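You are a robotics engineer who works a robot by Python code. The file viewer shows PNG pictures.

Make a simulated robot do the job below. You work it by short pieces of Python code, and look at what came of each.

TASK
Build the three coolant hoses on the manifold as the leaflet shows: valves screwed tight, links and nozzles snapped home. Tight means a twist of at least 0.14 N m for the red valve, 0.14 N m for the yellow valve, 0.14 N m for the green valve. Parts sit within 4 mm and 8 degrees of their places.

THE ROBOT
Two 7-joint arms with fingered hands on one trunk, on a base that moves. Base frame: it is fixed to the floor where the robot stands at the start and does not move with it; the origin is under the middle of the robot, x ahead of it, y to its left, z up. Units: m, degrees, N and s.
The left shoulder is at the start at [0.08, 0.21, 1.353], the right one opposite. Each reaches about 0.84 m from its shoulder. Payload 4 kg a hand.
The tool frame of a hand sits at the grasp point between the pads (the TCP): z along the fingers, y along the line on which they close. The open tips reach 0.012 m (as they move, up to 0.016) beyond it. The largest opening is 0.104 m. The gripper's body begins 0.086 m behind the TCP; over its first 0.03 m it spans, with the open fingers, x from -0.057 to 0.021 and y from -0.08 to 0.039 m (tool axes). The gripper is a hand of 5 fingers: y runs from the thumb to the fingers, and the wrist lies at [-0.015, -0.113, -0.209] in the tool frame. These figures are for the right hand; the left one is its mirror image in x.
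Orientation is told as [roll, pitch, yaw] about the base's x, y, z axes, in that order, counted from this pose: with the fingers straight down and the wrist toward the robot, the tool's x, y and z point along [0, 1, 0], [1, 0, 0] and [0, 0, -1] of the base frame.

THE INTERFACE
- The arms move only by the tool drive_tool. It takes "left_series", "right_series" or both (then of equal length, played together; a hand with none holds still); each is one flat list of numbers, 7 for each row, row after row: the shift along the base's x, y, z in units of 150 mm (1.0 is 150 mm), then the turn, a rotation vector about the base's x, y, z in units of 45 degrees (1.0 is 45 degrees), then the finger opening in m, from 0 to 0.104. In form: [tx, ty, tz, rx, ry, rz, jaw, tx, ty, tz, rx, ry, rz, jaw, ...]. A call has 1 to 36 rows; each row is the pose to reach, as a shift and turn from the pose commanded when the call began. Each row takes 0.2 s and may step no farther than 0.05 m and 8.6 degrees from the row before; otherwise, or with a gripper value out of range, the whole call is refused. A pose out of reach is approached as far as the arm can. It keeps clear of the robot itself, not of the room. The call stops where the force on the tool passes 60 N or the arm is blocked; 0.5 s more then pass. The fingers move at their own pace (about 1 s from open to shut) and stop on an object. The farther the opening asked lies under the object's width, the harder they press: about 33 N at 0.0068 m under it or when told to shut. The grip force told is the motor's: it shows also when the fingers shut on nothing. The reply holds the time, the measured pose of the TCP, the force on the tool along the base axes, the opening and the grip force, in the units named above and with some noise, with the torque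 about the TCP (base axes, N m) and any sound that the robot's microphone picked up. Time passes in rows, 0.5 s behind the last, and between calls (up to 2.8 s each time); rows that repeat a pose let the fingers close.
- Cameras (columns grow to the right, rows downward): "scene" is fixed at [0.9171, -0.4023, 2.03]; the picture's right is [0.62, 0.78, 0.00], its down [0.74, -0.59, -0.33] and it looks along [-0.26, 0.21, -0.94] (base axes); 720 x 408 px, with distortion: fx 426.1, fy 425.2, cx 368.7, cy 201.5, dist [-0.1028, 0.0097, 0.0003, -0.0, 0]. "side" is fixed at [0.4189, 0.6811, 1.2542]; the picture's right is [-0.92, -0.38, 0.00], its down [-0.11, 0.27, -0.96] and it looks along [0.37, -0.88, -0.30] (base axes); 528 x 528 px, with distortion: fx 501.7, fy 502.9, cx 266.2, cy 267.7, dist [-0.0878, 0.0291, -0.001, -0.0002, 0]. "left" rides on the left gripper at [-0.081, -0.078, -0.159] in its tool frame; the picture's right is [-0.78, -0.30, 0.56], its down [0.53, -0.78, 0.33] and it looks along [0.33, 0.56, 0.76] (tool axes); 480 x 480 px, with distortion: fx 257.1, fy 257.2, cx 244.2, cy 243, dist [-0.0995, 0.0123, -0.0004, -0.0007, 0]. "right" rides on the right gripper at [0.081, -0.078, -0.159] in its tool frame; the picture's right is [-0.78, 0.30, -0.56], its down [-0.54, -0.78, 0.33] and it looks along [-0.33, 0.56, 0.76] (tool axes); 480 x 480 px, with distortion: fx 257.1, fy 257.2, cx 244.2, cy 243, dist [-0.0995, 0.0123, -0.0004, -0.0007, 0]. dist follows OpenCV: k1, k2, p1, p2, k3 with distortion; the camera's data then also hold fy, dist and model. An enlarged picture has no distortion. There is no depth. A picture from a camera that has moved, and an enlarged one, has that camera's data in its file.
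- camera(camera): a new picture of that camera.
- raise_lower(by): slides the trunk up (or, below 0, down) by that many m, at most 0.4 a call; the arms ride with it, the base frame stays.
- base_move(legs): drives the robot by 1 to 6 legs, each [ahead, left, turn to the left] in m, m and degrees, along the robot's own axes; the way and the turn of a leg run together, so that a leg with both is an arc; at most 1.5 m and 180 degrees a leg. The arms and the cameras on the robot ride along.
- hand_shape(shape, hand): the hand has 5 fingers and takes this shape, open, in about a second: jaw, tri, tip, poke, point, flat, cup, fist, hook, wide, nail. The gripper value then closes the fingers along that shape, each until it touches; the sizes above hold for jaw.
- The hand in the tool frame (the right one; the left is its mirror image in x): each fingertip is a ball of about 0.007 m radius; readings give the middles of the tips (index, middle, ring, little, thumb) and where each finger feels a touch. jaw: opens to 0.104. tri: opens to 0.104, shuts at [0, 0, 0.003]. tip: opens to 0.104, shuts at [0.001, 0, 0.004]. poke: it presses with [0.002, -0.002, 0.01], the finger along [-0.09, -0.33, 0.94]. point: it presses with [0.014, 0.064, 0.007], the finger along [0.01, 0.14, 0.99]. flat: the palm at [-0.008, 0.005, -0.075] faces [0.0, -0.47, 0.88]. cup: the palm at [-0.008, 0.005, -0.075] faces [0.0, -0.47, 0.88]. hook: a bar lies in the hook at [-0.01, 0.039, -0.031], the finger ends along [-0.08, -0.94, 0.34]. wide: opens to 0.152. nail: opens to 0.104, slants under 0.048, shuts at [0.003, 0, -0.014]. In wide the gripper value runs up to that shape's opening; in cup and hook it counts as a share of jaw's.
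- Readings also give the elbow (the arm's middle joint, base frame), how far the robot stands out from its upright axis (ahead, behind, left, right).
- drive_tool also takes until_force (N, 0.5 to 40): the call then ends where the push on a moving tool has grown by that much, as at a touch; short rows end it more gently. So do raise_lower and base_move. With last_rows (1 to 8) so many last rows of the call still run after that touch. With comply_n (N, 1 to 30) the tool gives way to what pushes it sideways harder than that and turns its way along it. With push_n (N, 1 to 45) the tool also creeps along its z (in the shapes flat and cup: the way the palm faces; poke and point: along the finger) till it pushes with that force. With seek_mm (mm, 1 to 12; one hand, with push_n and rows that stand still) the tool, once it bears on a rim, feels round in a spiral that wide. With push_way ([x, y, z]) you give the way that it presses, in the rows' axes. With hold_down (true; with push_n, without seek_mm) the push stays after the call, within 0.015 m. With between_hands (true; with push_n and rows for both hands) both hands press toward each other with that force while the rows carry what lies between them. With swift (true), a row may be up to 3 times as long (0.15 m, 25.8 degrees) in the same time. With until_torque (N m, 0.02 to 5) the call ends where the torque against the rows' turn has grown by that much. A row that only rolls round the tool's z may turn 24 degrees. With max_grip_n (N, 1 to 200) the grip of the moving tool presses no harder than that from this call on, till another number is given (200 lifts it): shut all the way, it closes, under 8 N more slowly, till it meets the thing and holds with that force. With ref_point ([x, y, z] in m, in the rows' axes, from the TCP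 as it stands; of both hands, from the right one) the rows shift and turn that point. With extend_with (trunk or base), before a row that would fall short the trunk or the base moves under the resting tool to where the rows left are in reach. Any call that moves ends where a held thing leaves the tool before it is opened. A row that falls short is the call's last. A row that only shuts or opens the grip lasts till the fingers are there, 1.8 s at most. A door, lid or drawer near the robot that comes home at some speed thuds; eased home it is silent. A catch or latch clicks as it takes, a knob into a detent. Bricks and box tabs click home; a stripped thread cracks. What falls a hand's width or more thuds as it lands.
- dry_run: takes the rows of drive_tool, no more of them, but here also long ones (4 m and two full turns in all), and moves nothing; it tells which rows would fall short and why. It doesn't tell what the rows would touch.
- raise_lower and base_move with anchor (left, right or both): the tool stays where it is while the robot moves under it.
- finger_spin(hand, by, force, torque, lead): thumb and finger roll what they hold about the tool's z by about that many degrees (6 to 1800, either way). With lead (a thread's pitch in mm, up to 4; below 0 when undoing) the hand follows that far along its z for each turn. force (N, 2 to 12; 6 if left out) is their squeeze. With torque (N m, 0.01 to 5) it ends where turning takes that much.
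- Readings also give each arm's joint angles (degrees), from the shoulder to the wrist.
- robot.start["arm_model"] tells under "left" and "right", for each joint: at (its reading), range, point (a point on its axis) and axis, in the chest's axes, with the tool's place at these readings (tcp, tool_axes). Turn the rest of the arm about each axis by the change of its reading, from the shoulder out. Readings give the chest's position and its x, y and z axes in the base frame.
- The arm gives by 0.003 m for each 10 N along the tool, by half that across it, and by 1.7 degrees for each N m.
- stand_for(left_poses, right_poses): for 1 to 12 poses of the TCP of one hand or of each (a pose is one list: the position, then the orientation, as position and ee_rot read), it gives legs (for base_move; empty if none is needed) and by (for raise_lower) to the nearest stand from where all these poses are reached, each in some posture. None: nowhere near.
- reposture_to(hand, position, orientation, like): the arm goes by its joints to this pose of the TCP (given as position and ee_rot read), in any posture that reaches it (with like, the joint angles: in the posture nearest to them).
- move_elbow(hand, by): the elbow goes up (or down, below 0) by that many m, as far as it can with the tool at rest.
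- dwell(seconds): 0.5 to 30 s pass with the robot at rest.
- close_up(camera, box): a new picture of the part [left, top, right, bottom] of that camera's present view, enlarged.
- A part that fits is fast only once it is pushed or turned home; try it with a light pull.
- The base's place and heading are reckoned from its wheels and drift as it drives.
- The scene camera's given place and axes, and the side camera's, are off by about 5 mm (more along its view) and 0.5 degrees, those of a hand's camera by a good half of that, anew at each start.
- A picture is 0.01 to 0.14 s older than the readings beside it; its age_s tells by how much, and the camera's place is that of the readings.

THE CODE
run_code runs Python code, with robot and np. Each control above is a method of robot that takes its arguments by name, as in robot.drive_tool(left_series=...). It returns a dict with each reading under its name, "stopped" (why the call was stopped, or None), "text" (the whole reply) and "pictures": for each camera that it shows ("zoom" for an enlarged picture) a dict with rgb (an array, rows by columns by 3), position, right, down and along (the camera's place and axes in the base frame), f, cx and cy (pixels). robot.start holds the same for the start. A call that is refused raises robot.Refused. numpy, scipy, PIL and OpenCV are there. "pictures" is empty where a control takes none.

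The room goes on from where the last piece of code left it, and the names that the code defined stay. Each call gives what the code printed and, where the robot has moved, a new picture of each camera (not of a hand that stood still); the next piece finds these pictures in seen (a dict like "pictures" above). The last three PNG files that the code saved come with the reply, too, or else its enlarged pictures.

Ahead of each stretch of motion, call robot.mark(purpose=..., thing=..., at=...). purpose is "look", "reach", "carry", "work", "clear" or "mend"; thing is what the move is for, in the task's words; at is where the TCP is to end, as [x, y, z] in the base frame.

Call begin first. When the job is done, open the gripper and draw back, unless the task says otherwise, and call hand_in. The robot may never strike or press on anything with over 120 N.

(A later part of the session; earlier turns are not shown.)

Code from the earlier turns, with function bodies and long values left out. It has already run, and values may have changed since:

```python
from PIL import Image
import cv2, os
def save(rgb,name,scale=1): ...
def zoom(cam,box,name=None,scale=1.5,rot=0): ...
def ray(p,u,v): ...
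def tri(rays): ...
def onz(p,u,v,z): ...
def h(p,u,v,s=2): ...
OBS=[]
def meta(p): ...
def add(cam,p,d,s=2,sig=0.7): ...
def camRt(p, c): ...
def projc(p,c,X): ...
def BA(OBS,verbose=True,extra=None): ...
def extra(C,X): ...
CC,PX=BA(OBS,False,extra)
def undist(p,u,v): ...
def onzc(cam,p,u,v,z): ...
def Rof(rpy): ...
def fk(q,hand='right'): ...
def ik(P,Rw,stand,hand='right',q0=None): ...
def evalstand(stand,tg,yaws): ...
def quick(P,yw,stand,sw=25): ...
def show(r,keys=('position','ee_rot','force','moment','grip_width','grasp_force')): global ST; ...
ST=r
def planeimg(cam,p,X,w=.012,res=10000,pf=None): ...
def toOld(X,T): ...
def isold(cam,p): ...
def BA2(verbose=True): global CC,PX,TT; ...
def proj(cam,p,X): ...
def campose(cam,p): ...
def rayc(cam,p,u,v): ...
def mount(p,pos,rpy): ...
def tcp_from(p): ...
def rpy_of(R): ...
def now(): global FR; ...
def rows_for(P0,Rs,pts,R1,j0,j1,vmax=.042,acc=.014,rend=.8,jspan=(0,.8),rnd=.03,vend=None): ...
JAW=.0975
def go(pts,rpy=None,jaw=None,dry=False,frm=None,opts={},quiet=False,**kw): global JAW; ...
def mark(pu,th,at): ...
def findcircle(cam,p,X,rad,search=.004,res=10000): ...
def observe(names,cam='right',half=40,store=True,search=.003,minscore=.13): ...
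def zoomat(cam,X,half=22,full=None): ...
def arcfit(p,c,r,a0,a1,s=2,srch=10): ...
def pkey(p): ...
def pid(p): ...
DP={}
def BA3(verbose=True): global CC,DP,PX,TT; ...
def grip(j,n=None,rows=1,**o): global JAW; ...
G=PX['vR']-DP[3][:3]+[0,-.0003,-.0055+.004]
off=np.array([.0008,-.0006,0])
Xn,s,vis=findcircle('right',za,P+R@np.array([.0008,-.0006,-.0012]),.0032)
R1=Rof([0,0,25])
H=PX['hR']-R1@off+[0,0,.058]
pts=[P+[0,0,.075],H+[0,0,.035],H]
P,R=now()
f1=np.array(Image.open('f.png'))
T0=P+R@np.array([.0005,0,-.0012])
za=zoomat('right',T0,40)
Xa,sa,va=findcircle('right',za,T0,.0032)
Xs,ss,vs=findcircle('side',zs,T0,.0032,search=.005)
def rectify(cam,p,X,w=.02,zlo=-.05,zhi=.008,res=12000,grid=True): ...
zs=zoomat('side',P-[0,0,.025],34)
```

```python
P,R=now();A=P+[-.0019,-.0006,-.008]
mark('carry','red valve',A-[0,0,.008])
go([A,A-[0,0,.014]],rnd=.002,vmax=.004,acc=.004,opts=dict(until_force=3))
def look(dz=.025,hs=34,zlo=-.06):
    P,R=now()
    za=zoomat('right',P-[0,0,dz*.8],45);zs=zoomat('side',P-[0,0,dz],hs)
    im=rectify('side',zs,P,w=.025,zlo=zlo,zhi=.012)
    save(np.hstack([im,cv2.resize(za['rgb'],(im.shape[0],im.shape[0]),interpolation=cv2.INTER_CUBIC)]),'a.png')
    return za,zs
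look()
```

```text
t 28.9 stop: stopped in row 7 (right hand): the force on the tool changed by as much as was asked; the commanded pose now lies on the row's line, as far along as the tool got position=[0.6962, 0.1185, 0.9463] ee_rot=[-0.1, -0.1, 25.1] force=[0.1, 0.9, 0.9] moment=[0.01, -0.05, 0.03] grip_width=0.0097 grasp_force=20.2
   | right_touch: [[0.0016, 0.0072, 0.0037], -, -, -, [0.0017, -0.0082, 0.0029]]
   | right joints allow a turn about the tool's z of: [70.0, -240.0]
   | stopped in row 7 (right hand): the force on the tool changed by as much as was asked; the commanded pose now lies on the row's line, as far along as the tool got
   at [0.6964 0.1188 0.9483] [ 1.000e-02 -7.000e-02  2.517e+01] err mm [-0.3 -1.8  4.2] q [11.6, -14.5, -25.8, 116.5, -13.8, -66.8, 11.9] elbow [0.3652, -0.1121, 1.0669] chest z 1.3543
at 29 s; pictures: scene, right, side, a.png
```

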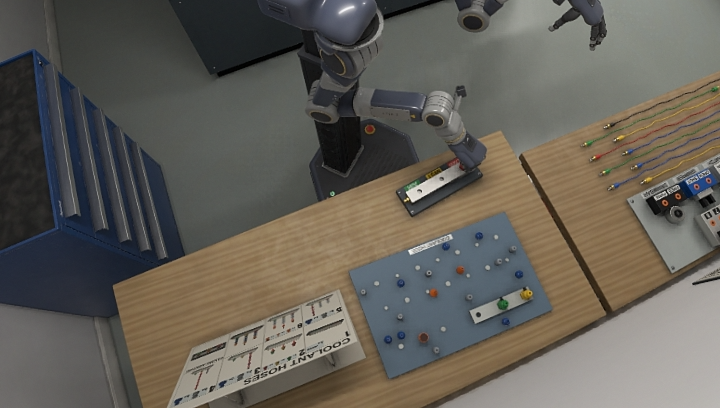

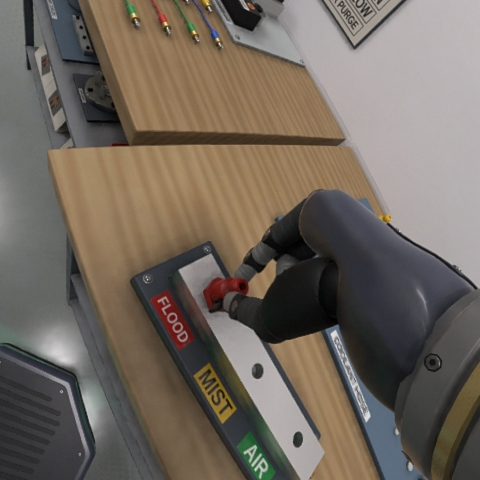

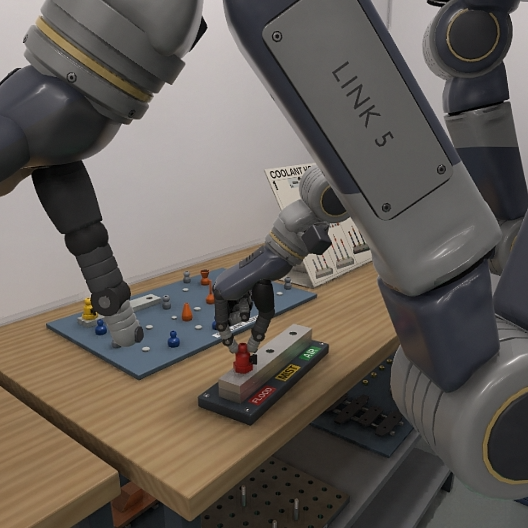

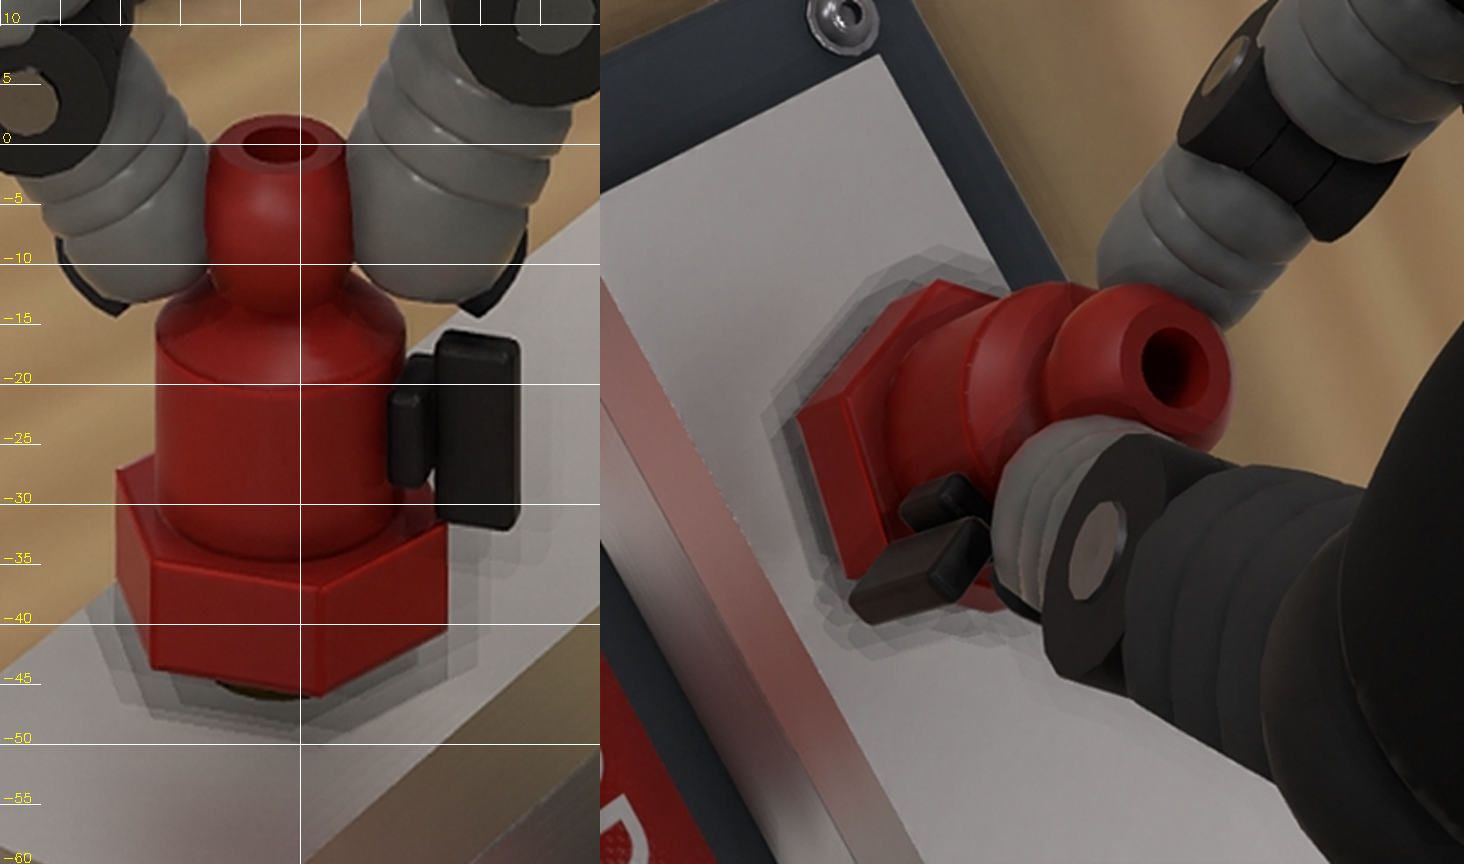

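```python
def topof(X,rad=.0032,search=.003):
    za=zoomat('right',X,40);zs=zoomat('side',X,25)
    Xa,sa,va=findcircle('right',za,X,rad,search);Xs,ss,vs=findcircle('side',zs,X,rad,search+.003)
    Y,e=tri([rayc('right',za,*proj('right',za,Xa)),rayc('side',zs,*proj('side',zs,Xs))])
    return Y,round(e[0]*1000,2),round(sa,2),round(ss,2),Xa,Xs
def sideTop(hole,z,rad=.0032):
    # height of a top hole that stands on the port's axis, from the side camera alone
    X=np.array([*PX[hole][:2],z]);zs=zoomat('side',X,25);Xs,ss,vs=findcircle('side',zs,X,rad,.008)
    o,d=rayc('side',zs,*proj('side',zs,Xs));k=((X-o)[:2]@d[:2])/(d[:2]@d[:2]);Y=o+d*k
    return round((Y[2]-PX[hole][2])*1000,2),round(float(np.cross(d[:2]/np.linalg.norm(d[:2]),(Y-X)[:2]))*1000,2),round(ss,2)
print(sideTop('hR',.948))
P,R=now()
mark('work','red valve',P-[0,0,.004])
r=robot.finger_spin(hand='right',by=360,lead=1.5,torque=.2);show(r)
P,R=now();print(P,rpy_of(R));print(sideTop('hR',.947));look()
```

```text
(np.float64(42.47), 0.2, np.float64(0.27))
t 47.4 stop: None position=[0.697, 0.117, 0.9453] ee_rot=[-0.1, 0.0, 25.1] force=[0.8, -0.3, -1.0] moment=[0.03, -0.02, 0.03] grip_width=0.0187 grasp_force=0.0
   | fingers rolled: 357.0
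   | strokes: 9
[0.69580302 0.11776927 0.94607352] [-6.17011688e-02  1.01385564e-02  2.50452958e+01]
(np.float64(40.74), 0.18, np.float64(0.26))
at 47 s; pictures: scene, right, side, a.png
```

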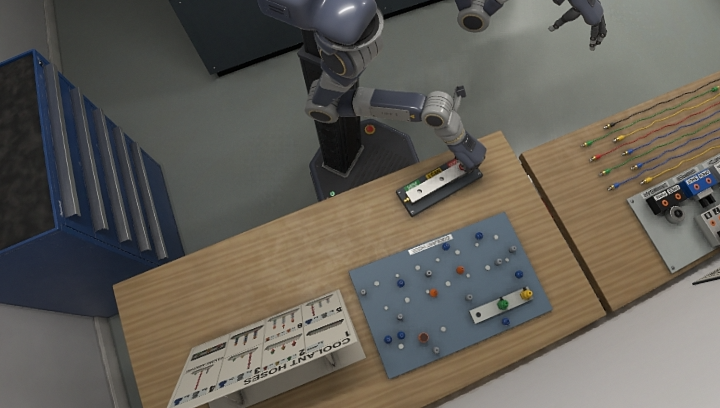

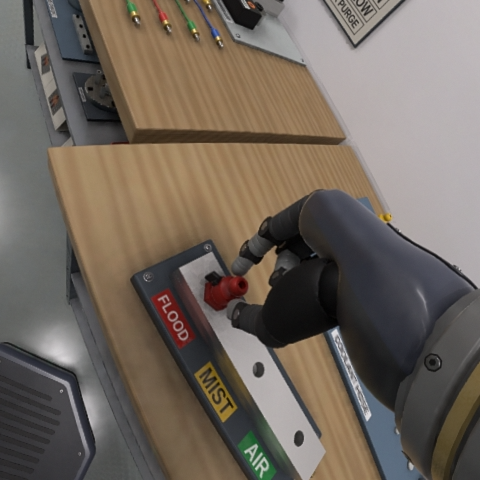

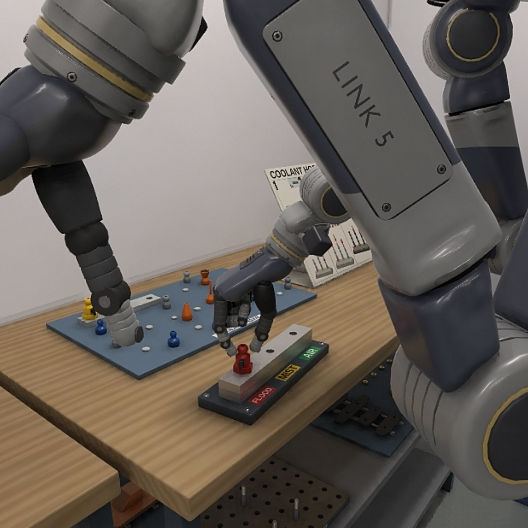

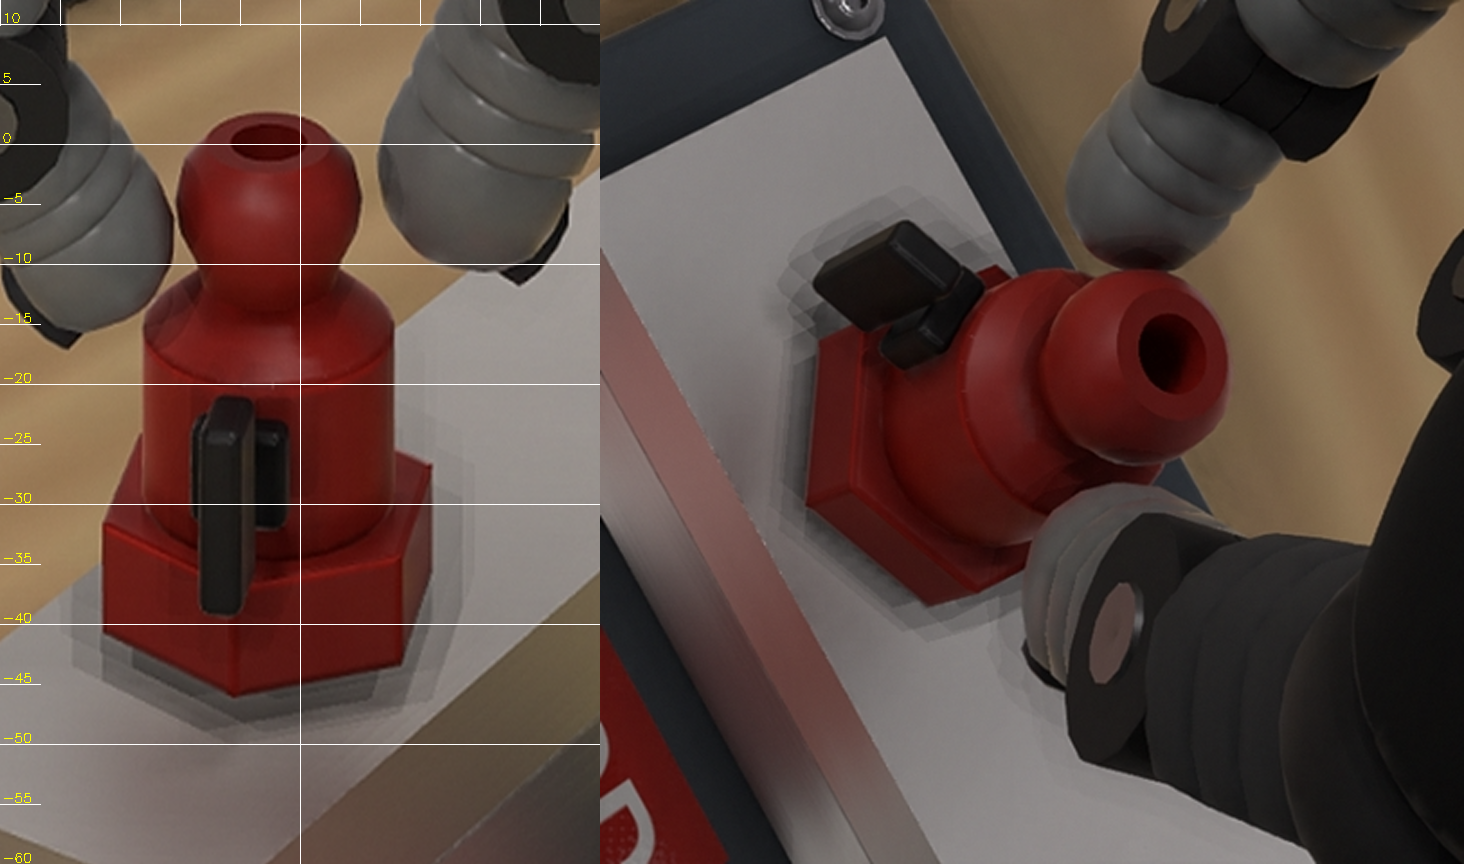

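```python
JAW=ST['right_grip_width']
P,R=now()
mark('work','red valve',[.6964,.1203,.9435])
go([[.6964,.1203,P[2]]],jaw=JAW)
r=robot.finger_spin(hand='right',by=900,lead=1.5,torque=.2);show(r)
P,R=now();print(P,rpy_of(R));print(sideTop('hR',.945));look()
```

```text
t 48.1 stop: None position=[0.6968, 0.119, 0.9453] ee_rot=[-0.1, 0.0, 25.1] force=[-0.9, 0.1, 0.3] moment=[-0.03, 0.01, 0.01] grip_width=0.0194 grasp_force=0.1
   | right joints allow a turn about the tool's z of: [70.0, -240.0]
   at [0.6966 0.1201 0.9457] [ 1.000e-02 -1.000e-01  2.511e+01] err mm [ 0.2 -0.2 -0.3] q [11.5, -14.2, -26.1, 116.1, -14.2, -66.8, 12.4] elbow [0.3646, -0.1132, 1.0683] chest z 1.3543
t 119.1 stop: None position=[0.7053, 0.1018, 0.9386] ee_rot=[0.9, 0.9, -25.6] force=[11.0, -13.5, 6.1] moment=[0.05, 0.04, 0.13] grip_width=0.0503 grasp_force=0.1
   | right_mean force: [9.2, -11.55, 5.43]
   | right_touch: [-, -, -, -, [0.0007, -0.024, 0.0068]]
   | fingers rolled: 730.0
   | strokes: 16
[0.70370924 0.10711816 0.93983783] [  1.03279986   0.84131722 -25.51483921]
(np.float64(38.2), 0.12, np.float64(0.26))
at 120 s; pictures: scene, right, side, a.png
```

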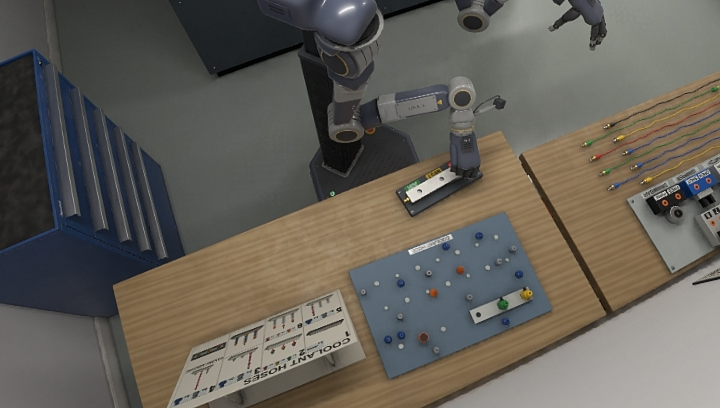

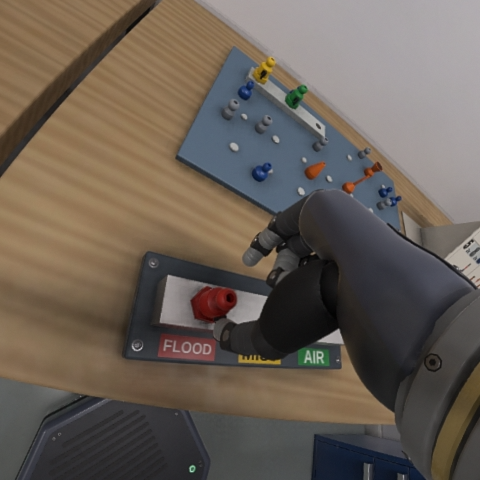

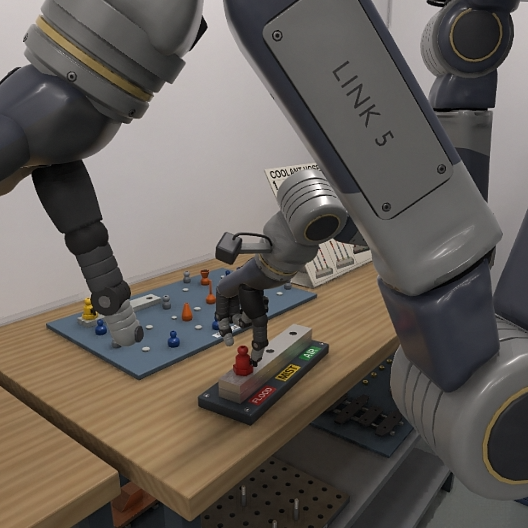

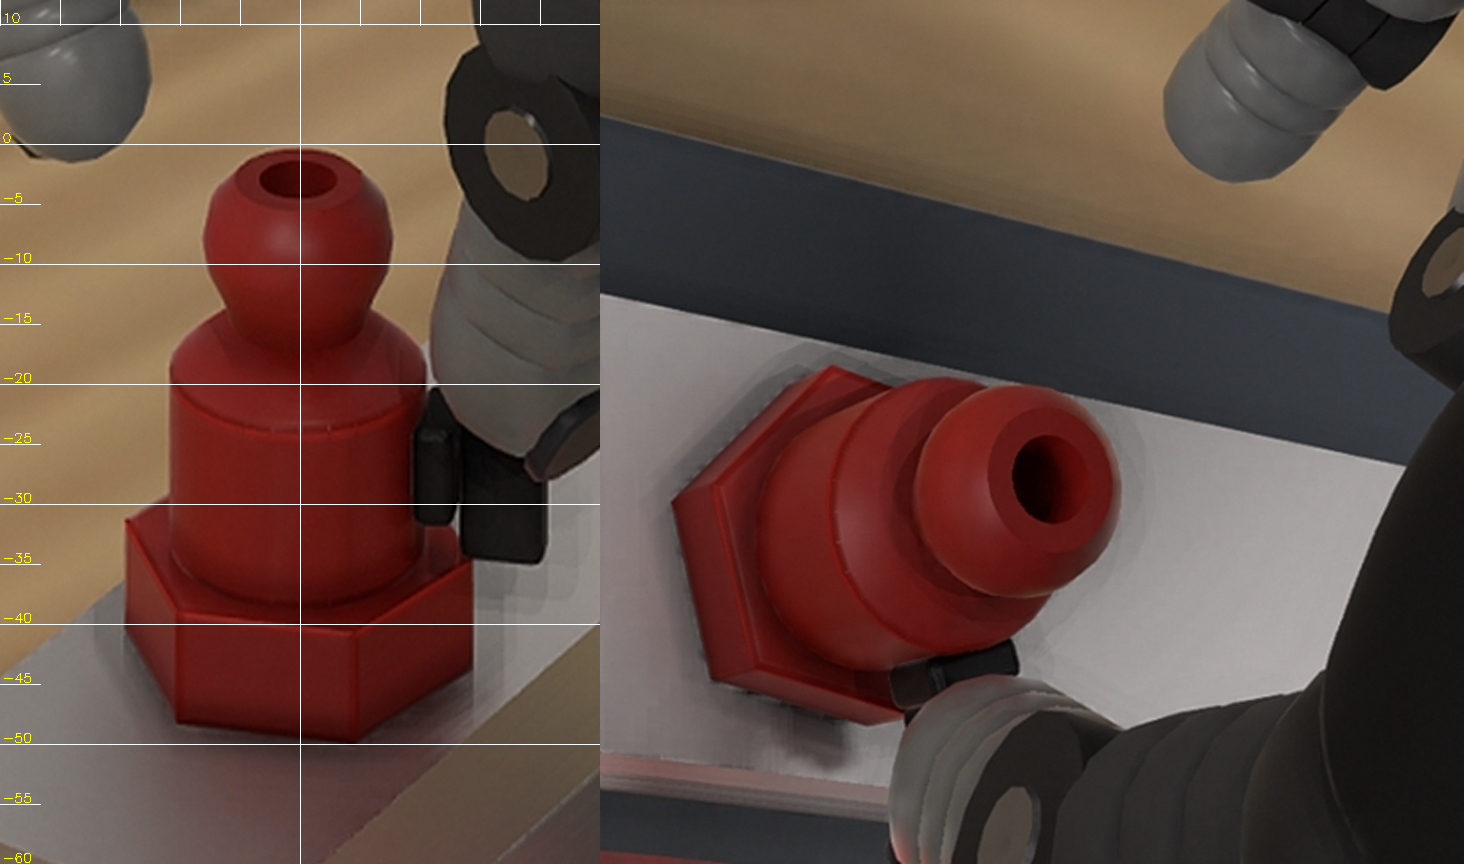

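```python
print('\n'.join(l for l in r['text'].split('\n') if not l.startswith('left')))
print([k for k in r.keys()])
zc=zoomat('scene',PX['hR']+[0,0,.03],34);save(zc['rgb'],'b.png',1.5)
zs=zoomat('side',PX['hR']+[0,0,.03],44);save(zs['rgb'],'c.png',1.5)
```

```text
time: 119.1
right_position: [0.7053, 0.1018, 0.9386]
right_ee_rot: [0.9, 0.9, -25.6]
right_force: [11.0, -13.5, 6.1]
right_mean force: [9.2, -11.55, 5.43]
right_moment: [0.05, 0.04, 0.13]
right_grip_width: 0.0503
right_grasp_force: 0.1
right_shape: tip
right_fingertips: [[0.0004, 0.0278, 0.0036], [-0.0073, -0.0042, -0.0479], [-0.0248, -0.007, -0.0564], [-0.0363, -0.0089, -0.0614], [-0.0008, -0.0219, 0.0009]]
right_touch: [-, -, -, -, [0.0007, -0.024, 0.0068]]
right_joint angles: [7.1, -1.1, -39.3, 105.6, -36.7, -96.4, 75.4]
right_elbow: [0.4349, -0.0999, 1.0546]
trunk travel left (down, up): [-0.729, 0.111]
robot x, y, heading: [0.2955, 0.0724, 24.6]
stands out: [0.577, 0.27, 0.308, 0.289]
chest position: [0.2984, 0.0715, 1.3535]
chest axes: [[0.911, 0.4124, -0.0025], [-0.4124, 0.911, 0.0027], [0.0034, -0.0014, 1.0]]
fingers rolled: 730.0
strokes: 16
['stopped', 'text', 'time', 'left_position', 'left_ee_rot', 'left_force', 'left_mean force', 'left_moment', 'left_grip_width', 'left_grasp_force', 'left_shape', 'left_fingertips', 'left_joint angles', 'left_elbow', 'right_position', 'right_ee_rot', 'right_force', 'right_mean force', 'right_moment', 'right_grip_width', 'right_grasp_force', 'right_shape', 'right_fingertips', 'right_touch', 'right_joint angles', 'right_elbow', 'trunk travel left (down, up)', 'robot x, y, heading', 'stands out', 'chest position', 'chest axes', 'fingers rolled', 'strokes', 'pictures']
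at 120 s; pictures: b.png, c.png
```

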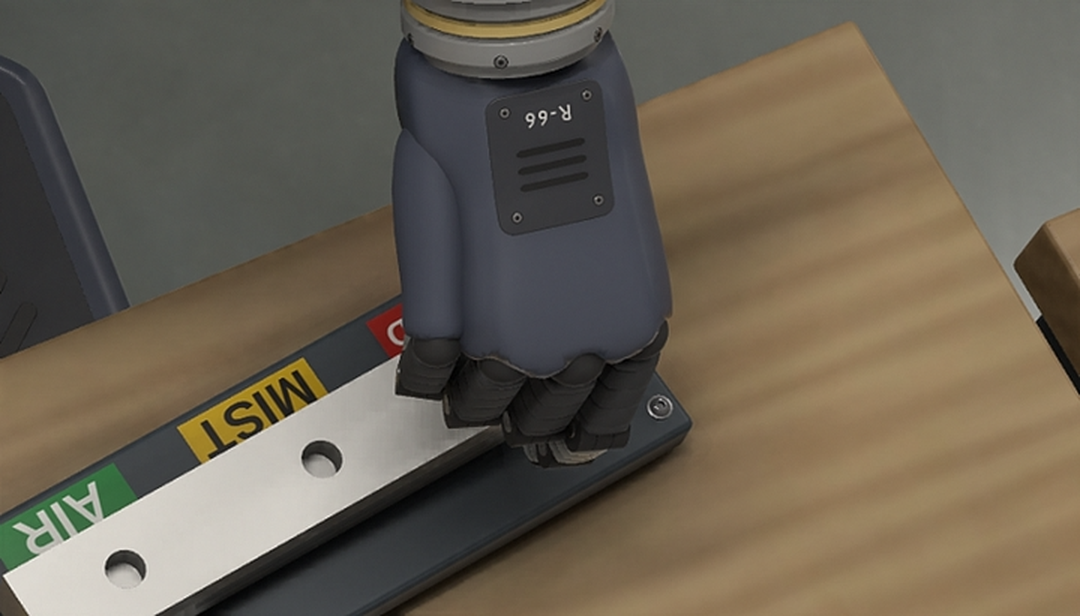

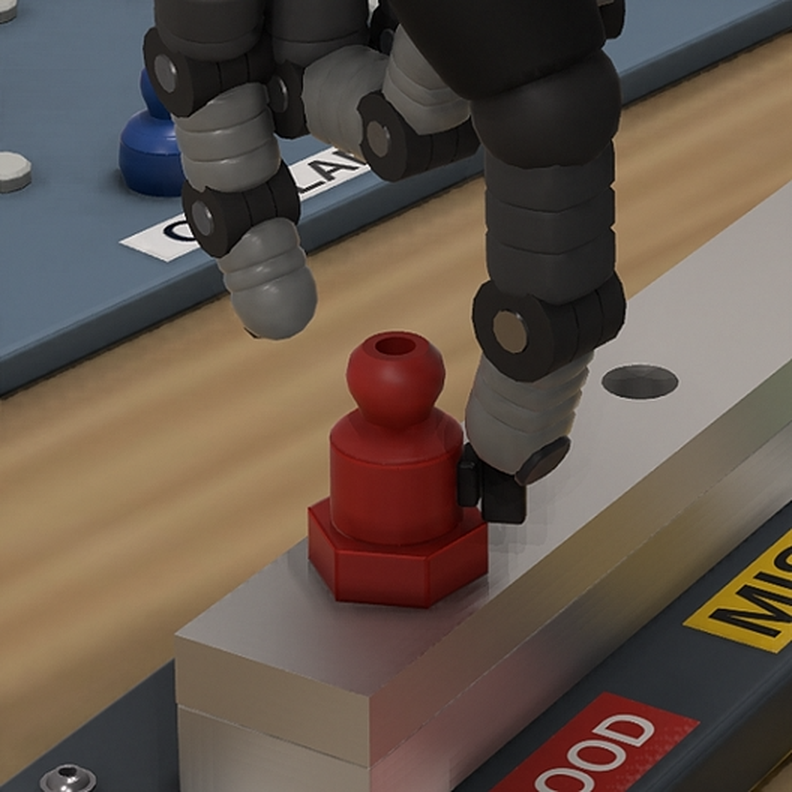

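```python
r=robot.dwell(seconds=.5);show(r);print(r['right_fingertips'],r['chest position'])
P,R=now();print(P,rpy_of(R))
F=np.array(r['right_mean force']);print('twist about the valve axis',r['right_moment'][2]+np.cross(P-PX['hR'],F)[2])
def lever(hole,top):
    # top view of the valve at the lever's height, from the hand camera and the side camera
    X=np.array([*PX[hole][:2],PX[hole][2]+top-.016]);ims=[]
    for cam,hf in(('right',45),('side',30),('scene',20)):
        z=zoomat(cam,X,hf);im=np.ascontiguousarray(planeimg(cam,z,X,.025,8000,lambda G:proj(cam,z,G)))
        for a in range(0,360,15):
            d=np.array([-np.sin(np.radians(a)),-np.cos(np.radians(a))]);cv2.line(im,tuple((200+d*170).astype(int).tolist()),tuple((200+d*(185 if a%45 else 200)).astype(int).tolist()),(255,255,0),1)
        cv2.drawMarker(im,(200,200),(255,255,255),0,12);ims.append(im)
    save(np.hstack(ims),'l.png')
lever('hR',.038)
```

```text
t 120.4 stop: None position=[0.7047, 0.1056, 0.9396] ee_rot=[0.9, 1.0, -25.6] force=[-1.9, 1.0, 2.0] moment=[0.01, 0.1, -0.02] grip_width=0.0437 grasp_force=0.0
   | right_mean force: [-0.82, 1.21, 1.61]
   | right_touch: [-, -, -, -, [-0.0006, -0.0293, 0.0093]]
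[[0.0004, 0.0278, 0.0036], [-0.0073, -0.0042, -0.0479], [-0.0248, -0.007, -0.0564], [-0.0363, -0.0089, -0.0614], [0.0004, -0.0301, 0.0024]] [0.2956, 0.0759, 1.3538]
[0.70407643 0.10597901 0.93995278] [  1.12892124   1.03460629 -25.54520993]
twist about the valve axis -0.02350596420579562
at 120 s; pictures: scene, right, side, l.png
```

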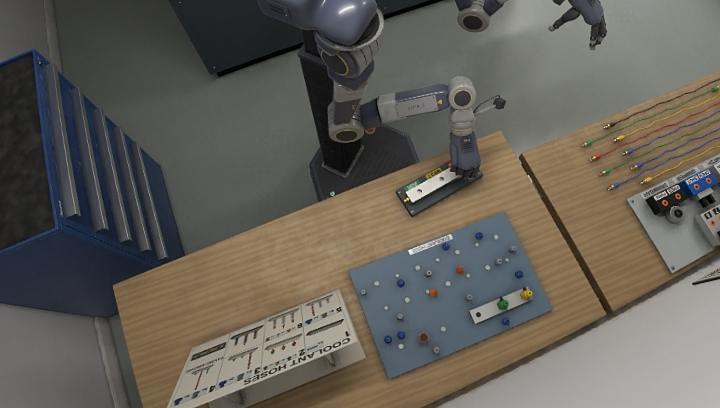

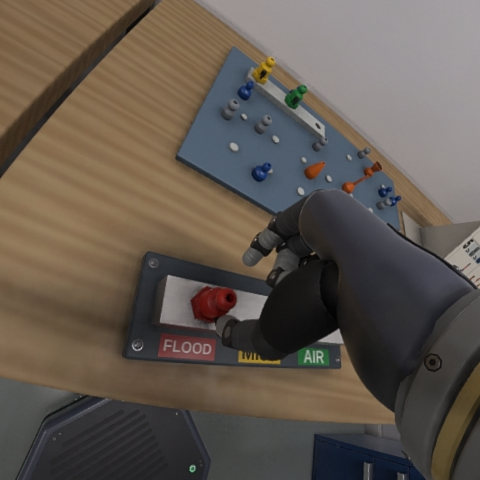

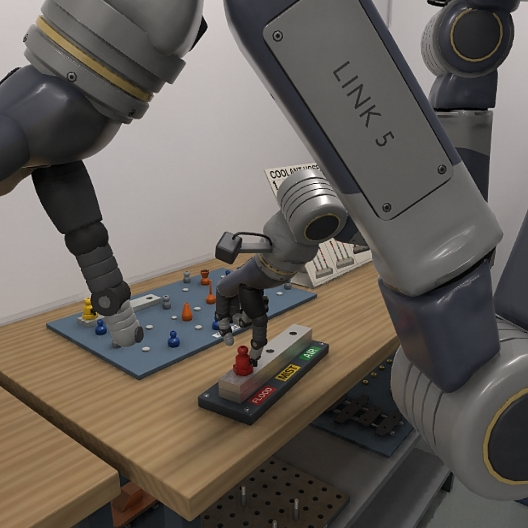

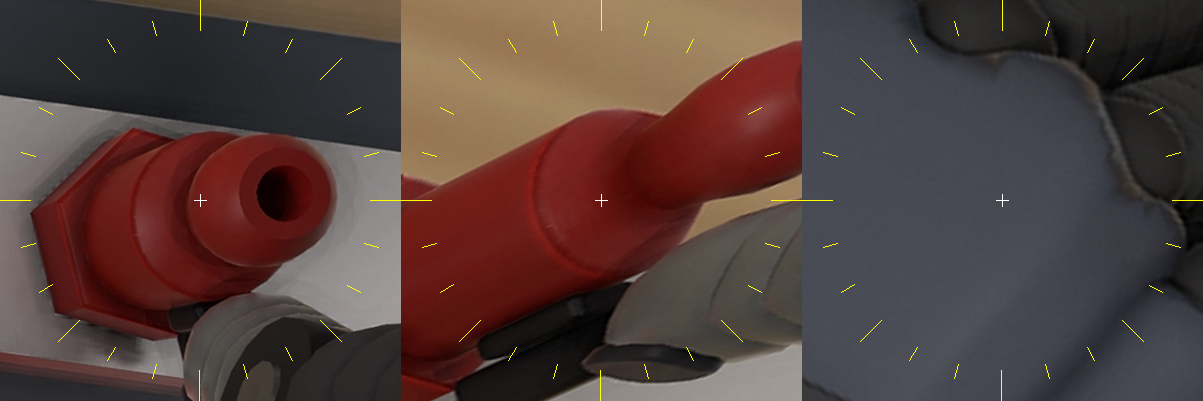

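```python
JAW=.044
P,R=now();G=np.array([.6968,.1196,.9445])
mark('mend','red valve',G)
go([P+[0,0,.009],G+[0,0,.005],G],[0,0,20],.028,acc=.005,rnd=.004,jspan=(.4,1))
grip(0,33,rows=2);print(ST['right_touch'])
za,zs=look()
```

```text
t 123.1 stop: None position=[0.6978, 0.1183, 0.9437] ee_rot=[-0.1, -0.1, 19.9] force=[-0.6, 0.1, -0.1] moment=[0.03, 0.01, 0.04] grip_width=0.0288 grasp_force=0.1
   | right joints allow a turn about the tool's z of: [60.0, -250.0]
   at [0.6973 0.1187 0.9448] [-1.000e-02 -7.000e-02  1.973e+01] err mm [ 0.5 -0.9  0.3] q [8.2, -13.8, -25.3, 115.5, -18.6, -67.8, 20.6] elbow [0.372, -0.1178, 1.0685] chest z 1.3538
t 124.8 stop: None position=[0.6977, 0.1186, 0.9432] ee_rot=[0.0, -0.2, 19.9] force=[0.9, 1.5, -0.2] moment=[0.03, -0.04, -0.01] grip_width=0.0077 grasp_force=14.2
   | right_mean force: [0.15, 0.14, 0.14]
   | right_touch: [[0.0007, 0.0064, 0.004], -, -, -, [-0.001, -0.0094, 0.0021]]
   | right joints allow a turn about the tool's z of: [60.0, -250.0]
   tips [[0.0011, 0.0099, 0.0042], [-0.0015, -0.0119, 0.0029]]
[[0.0007, 0.0064, 0.004], None, None, None, [-0.001, -0.0094, 0.0021]]
at 125 s; pictures: scene, right, side, a.png
```

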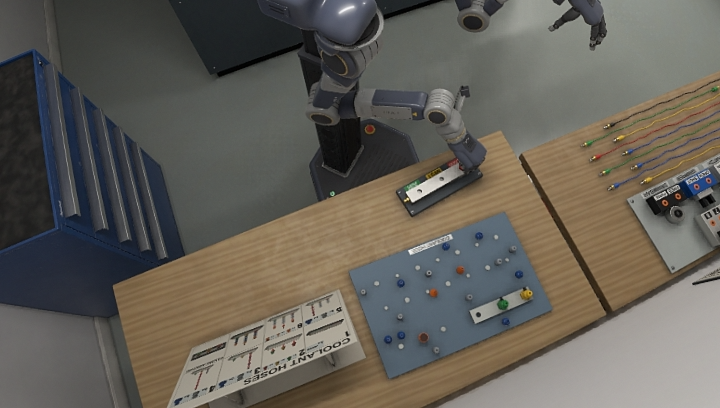

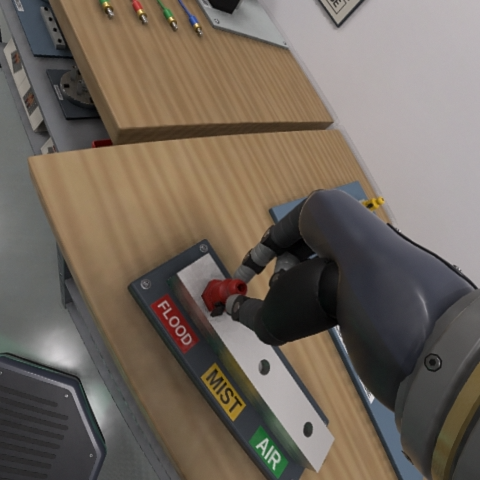

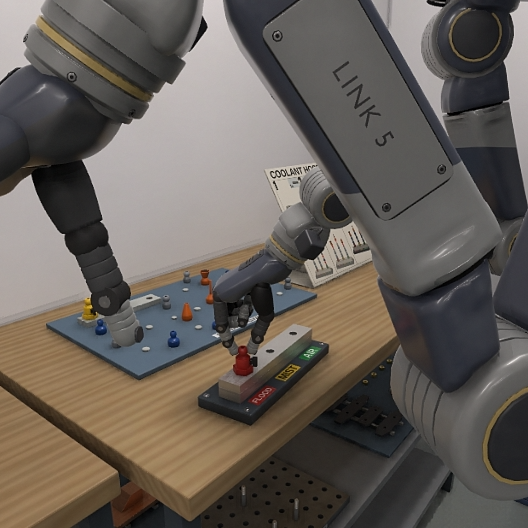

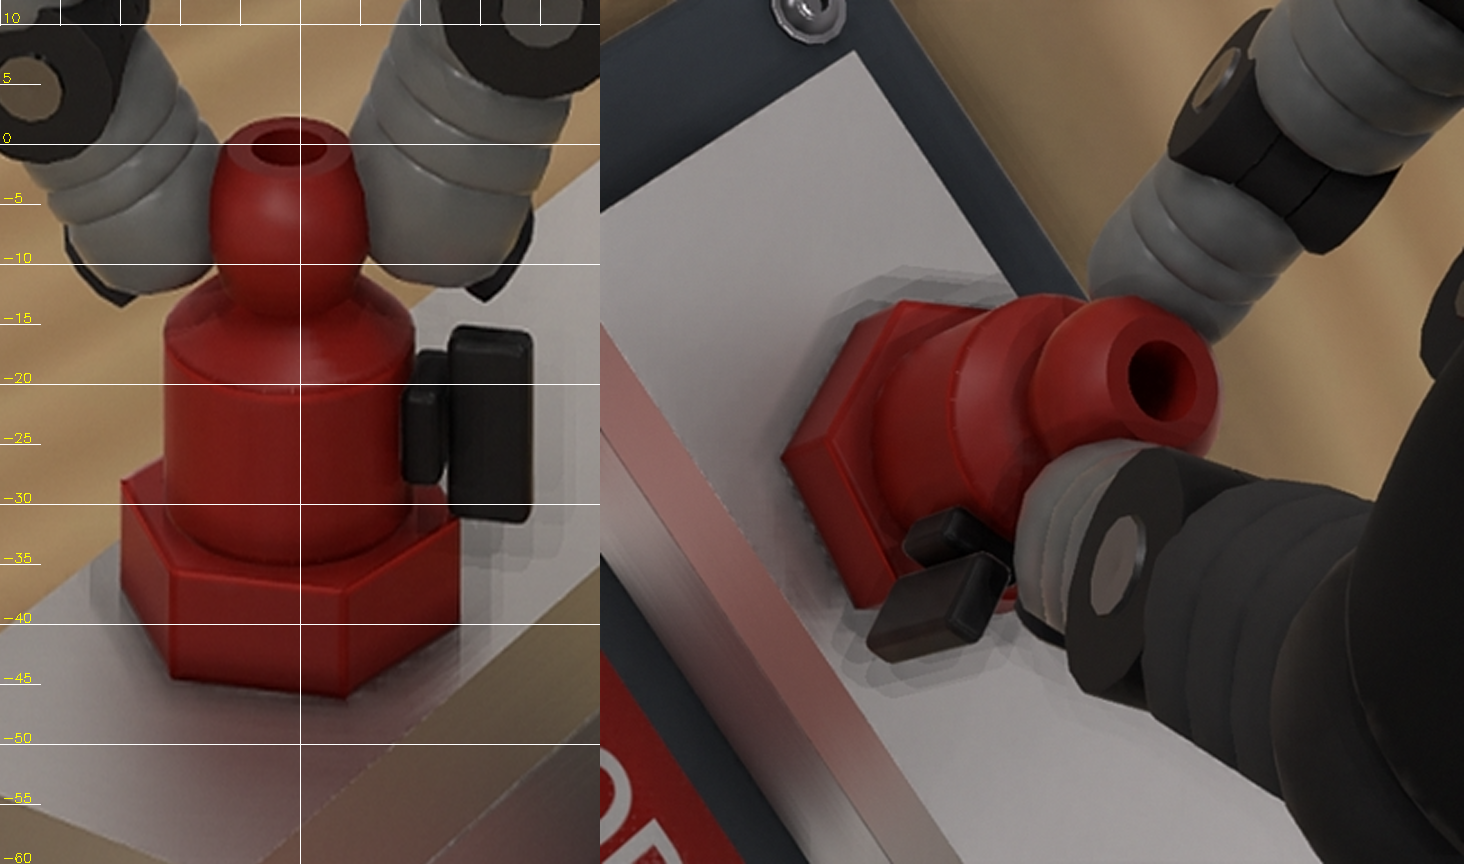

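```python
def sample(n=5):
    M=[];F=[]
    for i in range(n):
        r=robot.dwell(seconds=.5);M.append(r['right_moment']);F.append(r['right_mean force'])
    print('moment',np.mean(M,0).round(3),'force',np.mean(F,0).round(1),'grip',r['right_grasp_force'],r['right_grip_width'],r.get('right_touch'));return np.mean(M,0),np.mean(F,0)
def twist(hole,deg,step=2,tq=.19,**o):
    P,R=now();ref=PX[hole]-P;ref[2]=0
    n=int(round(deg/step));rows=[]
    for i in range(n): rows+=[0,0,0,0,0,-(i+1)*step/45,JAW]
    r=robot.drive_tool(right_series=rows,until_torque=tq,**o);show(r);P2,R2=now()
    print('   turned',rpy_of(R2)[2]-rpy_of(R)[2],'moved',((P2-P)*1000).round(1),r['right_fingertips'][0],r['right_fingertips'][4]);return r
mark('work','red valve',now()[0])
twist('hR',30)
look()
```

```text
t 128.0 stop: stopped in row 10 (right hand): the torque grew by the amount asked; the commanded pose is now the measured one position=[0.6981, 0.1215, 0.9428] ee_rot=[0.4, -0.2, 3.1] force=[-1.0, 2.4, 0.3] moment=[0.03, -0.03, 0.19] grip_width=0.0058 grasp_force=33.6
   | right_touch: [[0.0005, 0.0062, 0.004], -, -, -, [-0.0043, -0.0086, 0.0022]]
   | right joints allow a turn about the tool's z of: [50.0, -260.0]
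   | stopped in row 10 (right hand): the torque grew by the amount asked; the commanded pose is now the measured one
   turned -16.72669233198998 moved [-0.7  3.4 -0.2] [0.0022, 0.0085, 0.0041] [-0.0058, -0.0131, 0.0014]
at 128 s; pictures: scene, right, side, a.png
```

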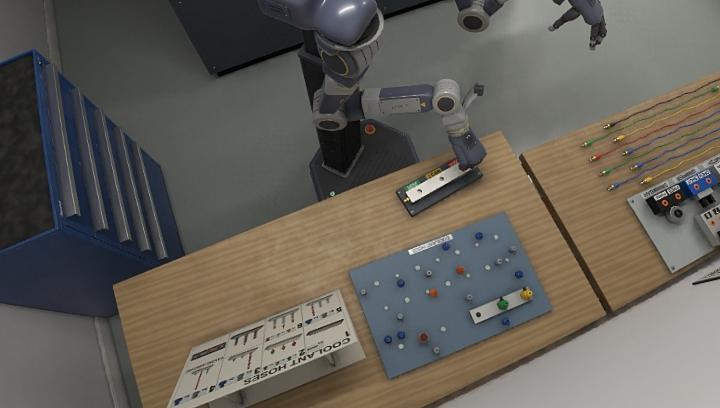

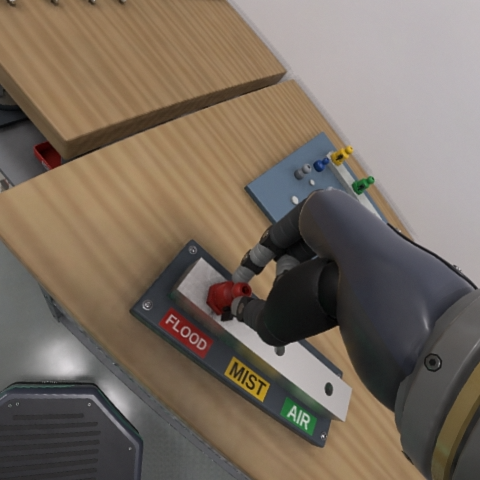

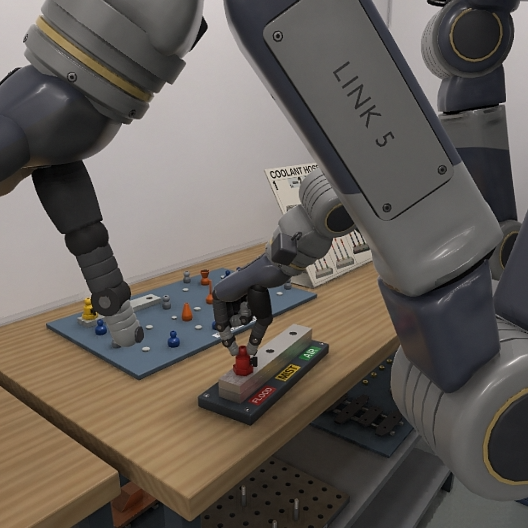

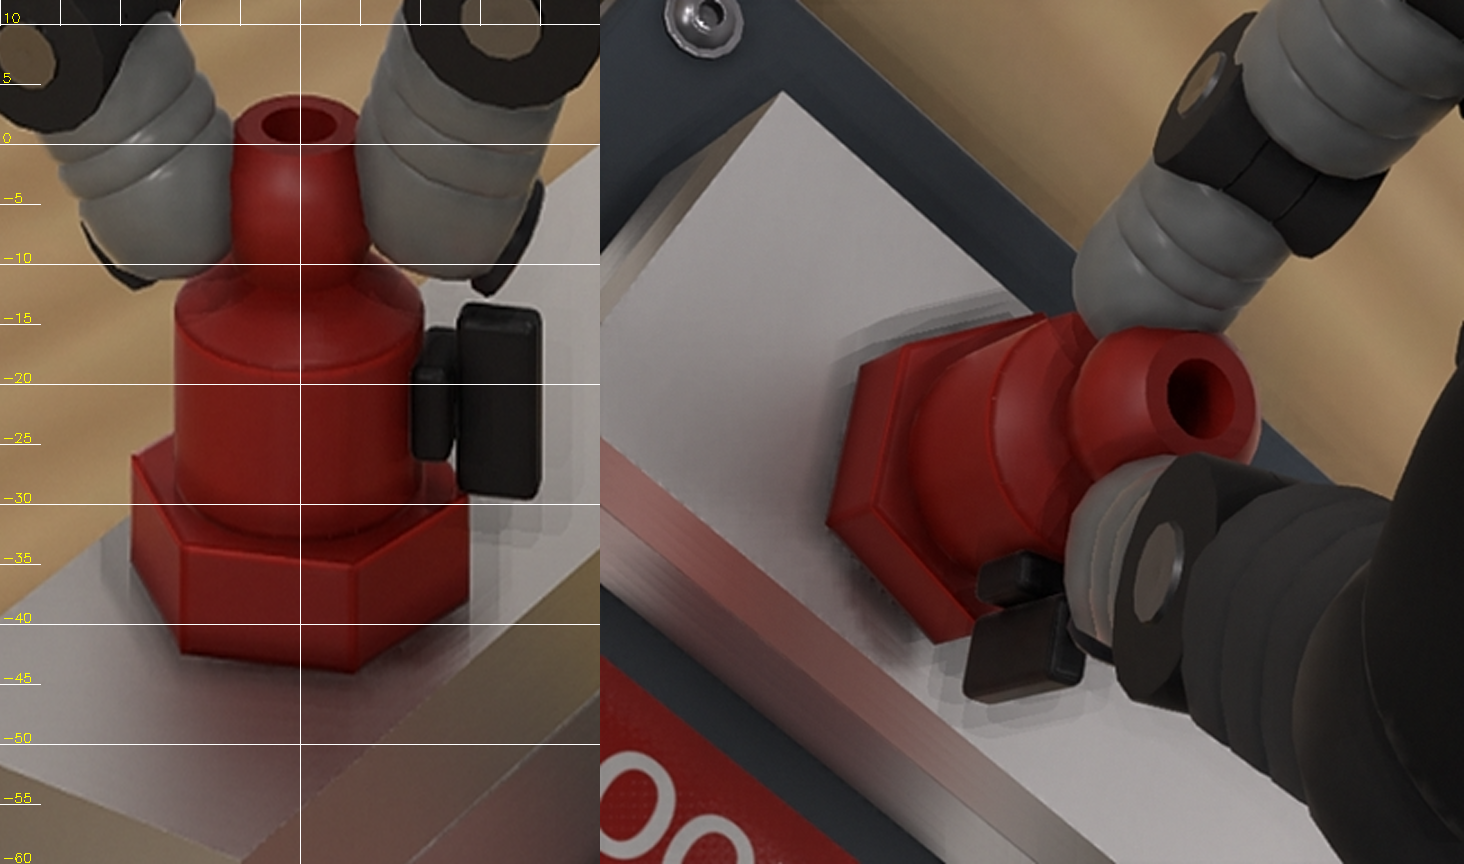

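```python
def release(thing,up=.03,j=.03,d=(0,0)):
    global JAW
    P,R=now();T=P+[d[0],d[1],up];mark('clear',thing,T)
    rows=[0,0,0,0,0,0,j]+rows_for(P,R,[T],R,j,j,acc=.012)
    r=robot.drive_tool(right_series=rows);JAW=j;show(r)
PIN=np.array([0,.001,0])   # pinch centre in my camera-derived tool frame
def grasp_pose(n,yaw,dz): return PX[n]-Rof([0,0,yaw])@PIN+[0,0,dz]
def seat(G,n=20,tol=.0009,rows=1):
    # close the pinch; the last millimetre of placing runs in the same call
    global JAW
    P,R=now();e=G-P;pre=[]
    if np.linalg.norm(e)<tol: e=e*0
    else: pre=list(e/.15)+[0,0,0,JAW-.004]
    r=robot.drive_tool(right_series=[float(x) for x in pre+(list(e/.15)+[0,0,0,0])*rows],max_grip_n=n);JAW=0;show(r)
    P,R=now();print('   grasp err',((P-G)*1000).round(1),'tips',[r['right_fingertips'][i] for i in(0,4)])
release('red valve',.03)
P,R=now();G=grasp_pose('vY',0,-.0005)
mark('reach','yellow valve',G)
go([G+[0,0,.055],G],[0,0,0],.032,rnd=.03,vend=.008)
observe(['vY','vG','b1'],store=False)
za,zs=look()
```

```text
t 130.0 stop: None position=[0.6979, 0.1212, 0.9747] ee_rot=[0.2, -0.1, 3.1] force=[0.0, -0.7, -0.1] moment=[-0.02, -0.02, 0.01] grip_width=0.0304 grasp_force=0.1
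   | right joints allow a turn about the tool's z of: [40.0, -270.0]
t 134.1 stop: None position=[1.0725, 0.0094, 0.9186] ee_rot=[-0.2, 0.0, 0.1] force=[0.0, 0.4, -0.8] moment=[-0.01, 0.02, 0.01] grip_width=0.0312 grasp_force=0.0
   | right joints allow a turn about the tool's z of: [40.0, -50.0]
   at [1.0716 0.0117 0.9203] [-0.14 -0.    0.09] err mm [-1.8  2.5  1.2] q [20.5, 48.0, -14.4, 37.4, 0.6, -48.5, 16.6] elbow [0.6623, -0.0766, 1.1394] chest z 1.3537
vY [-0.75  0.63] 0.22 | vG [-0.75 -0.2 ] 0.31 | b1 [-1.1  0.6] 0.42 |
at 134 s; pictures: scene, right, side, f.png, a.png
```

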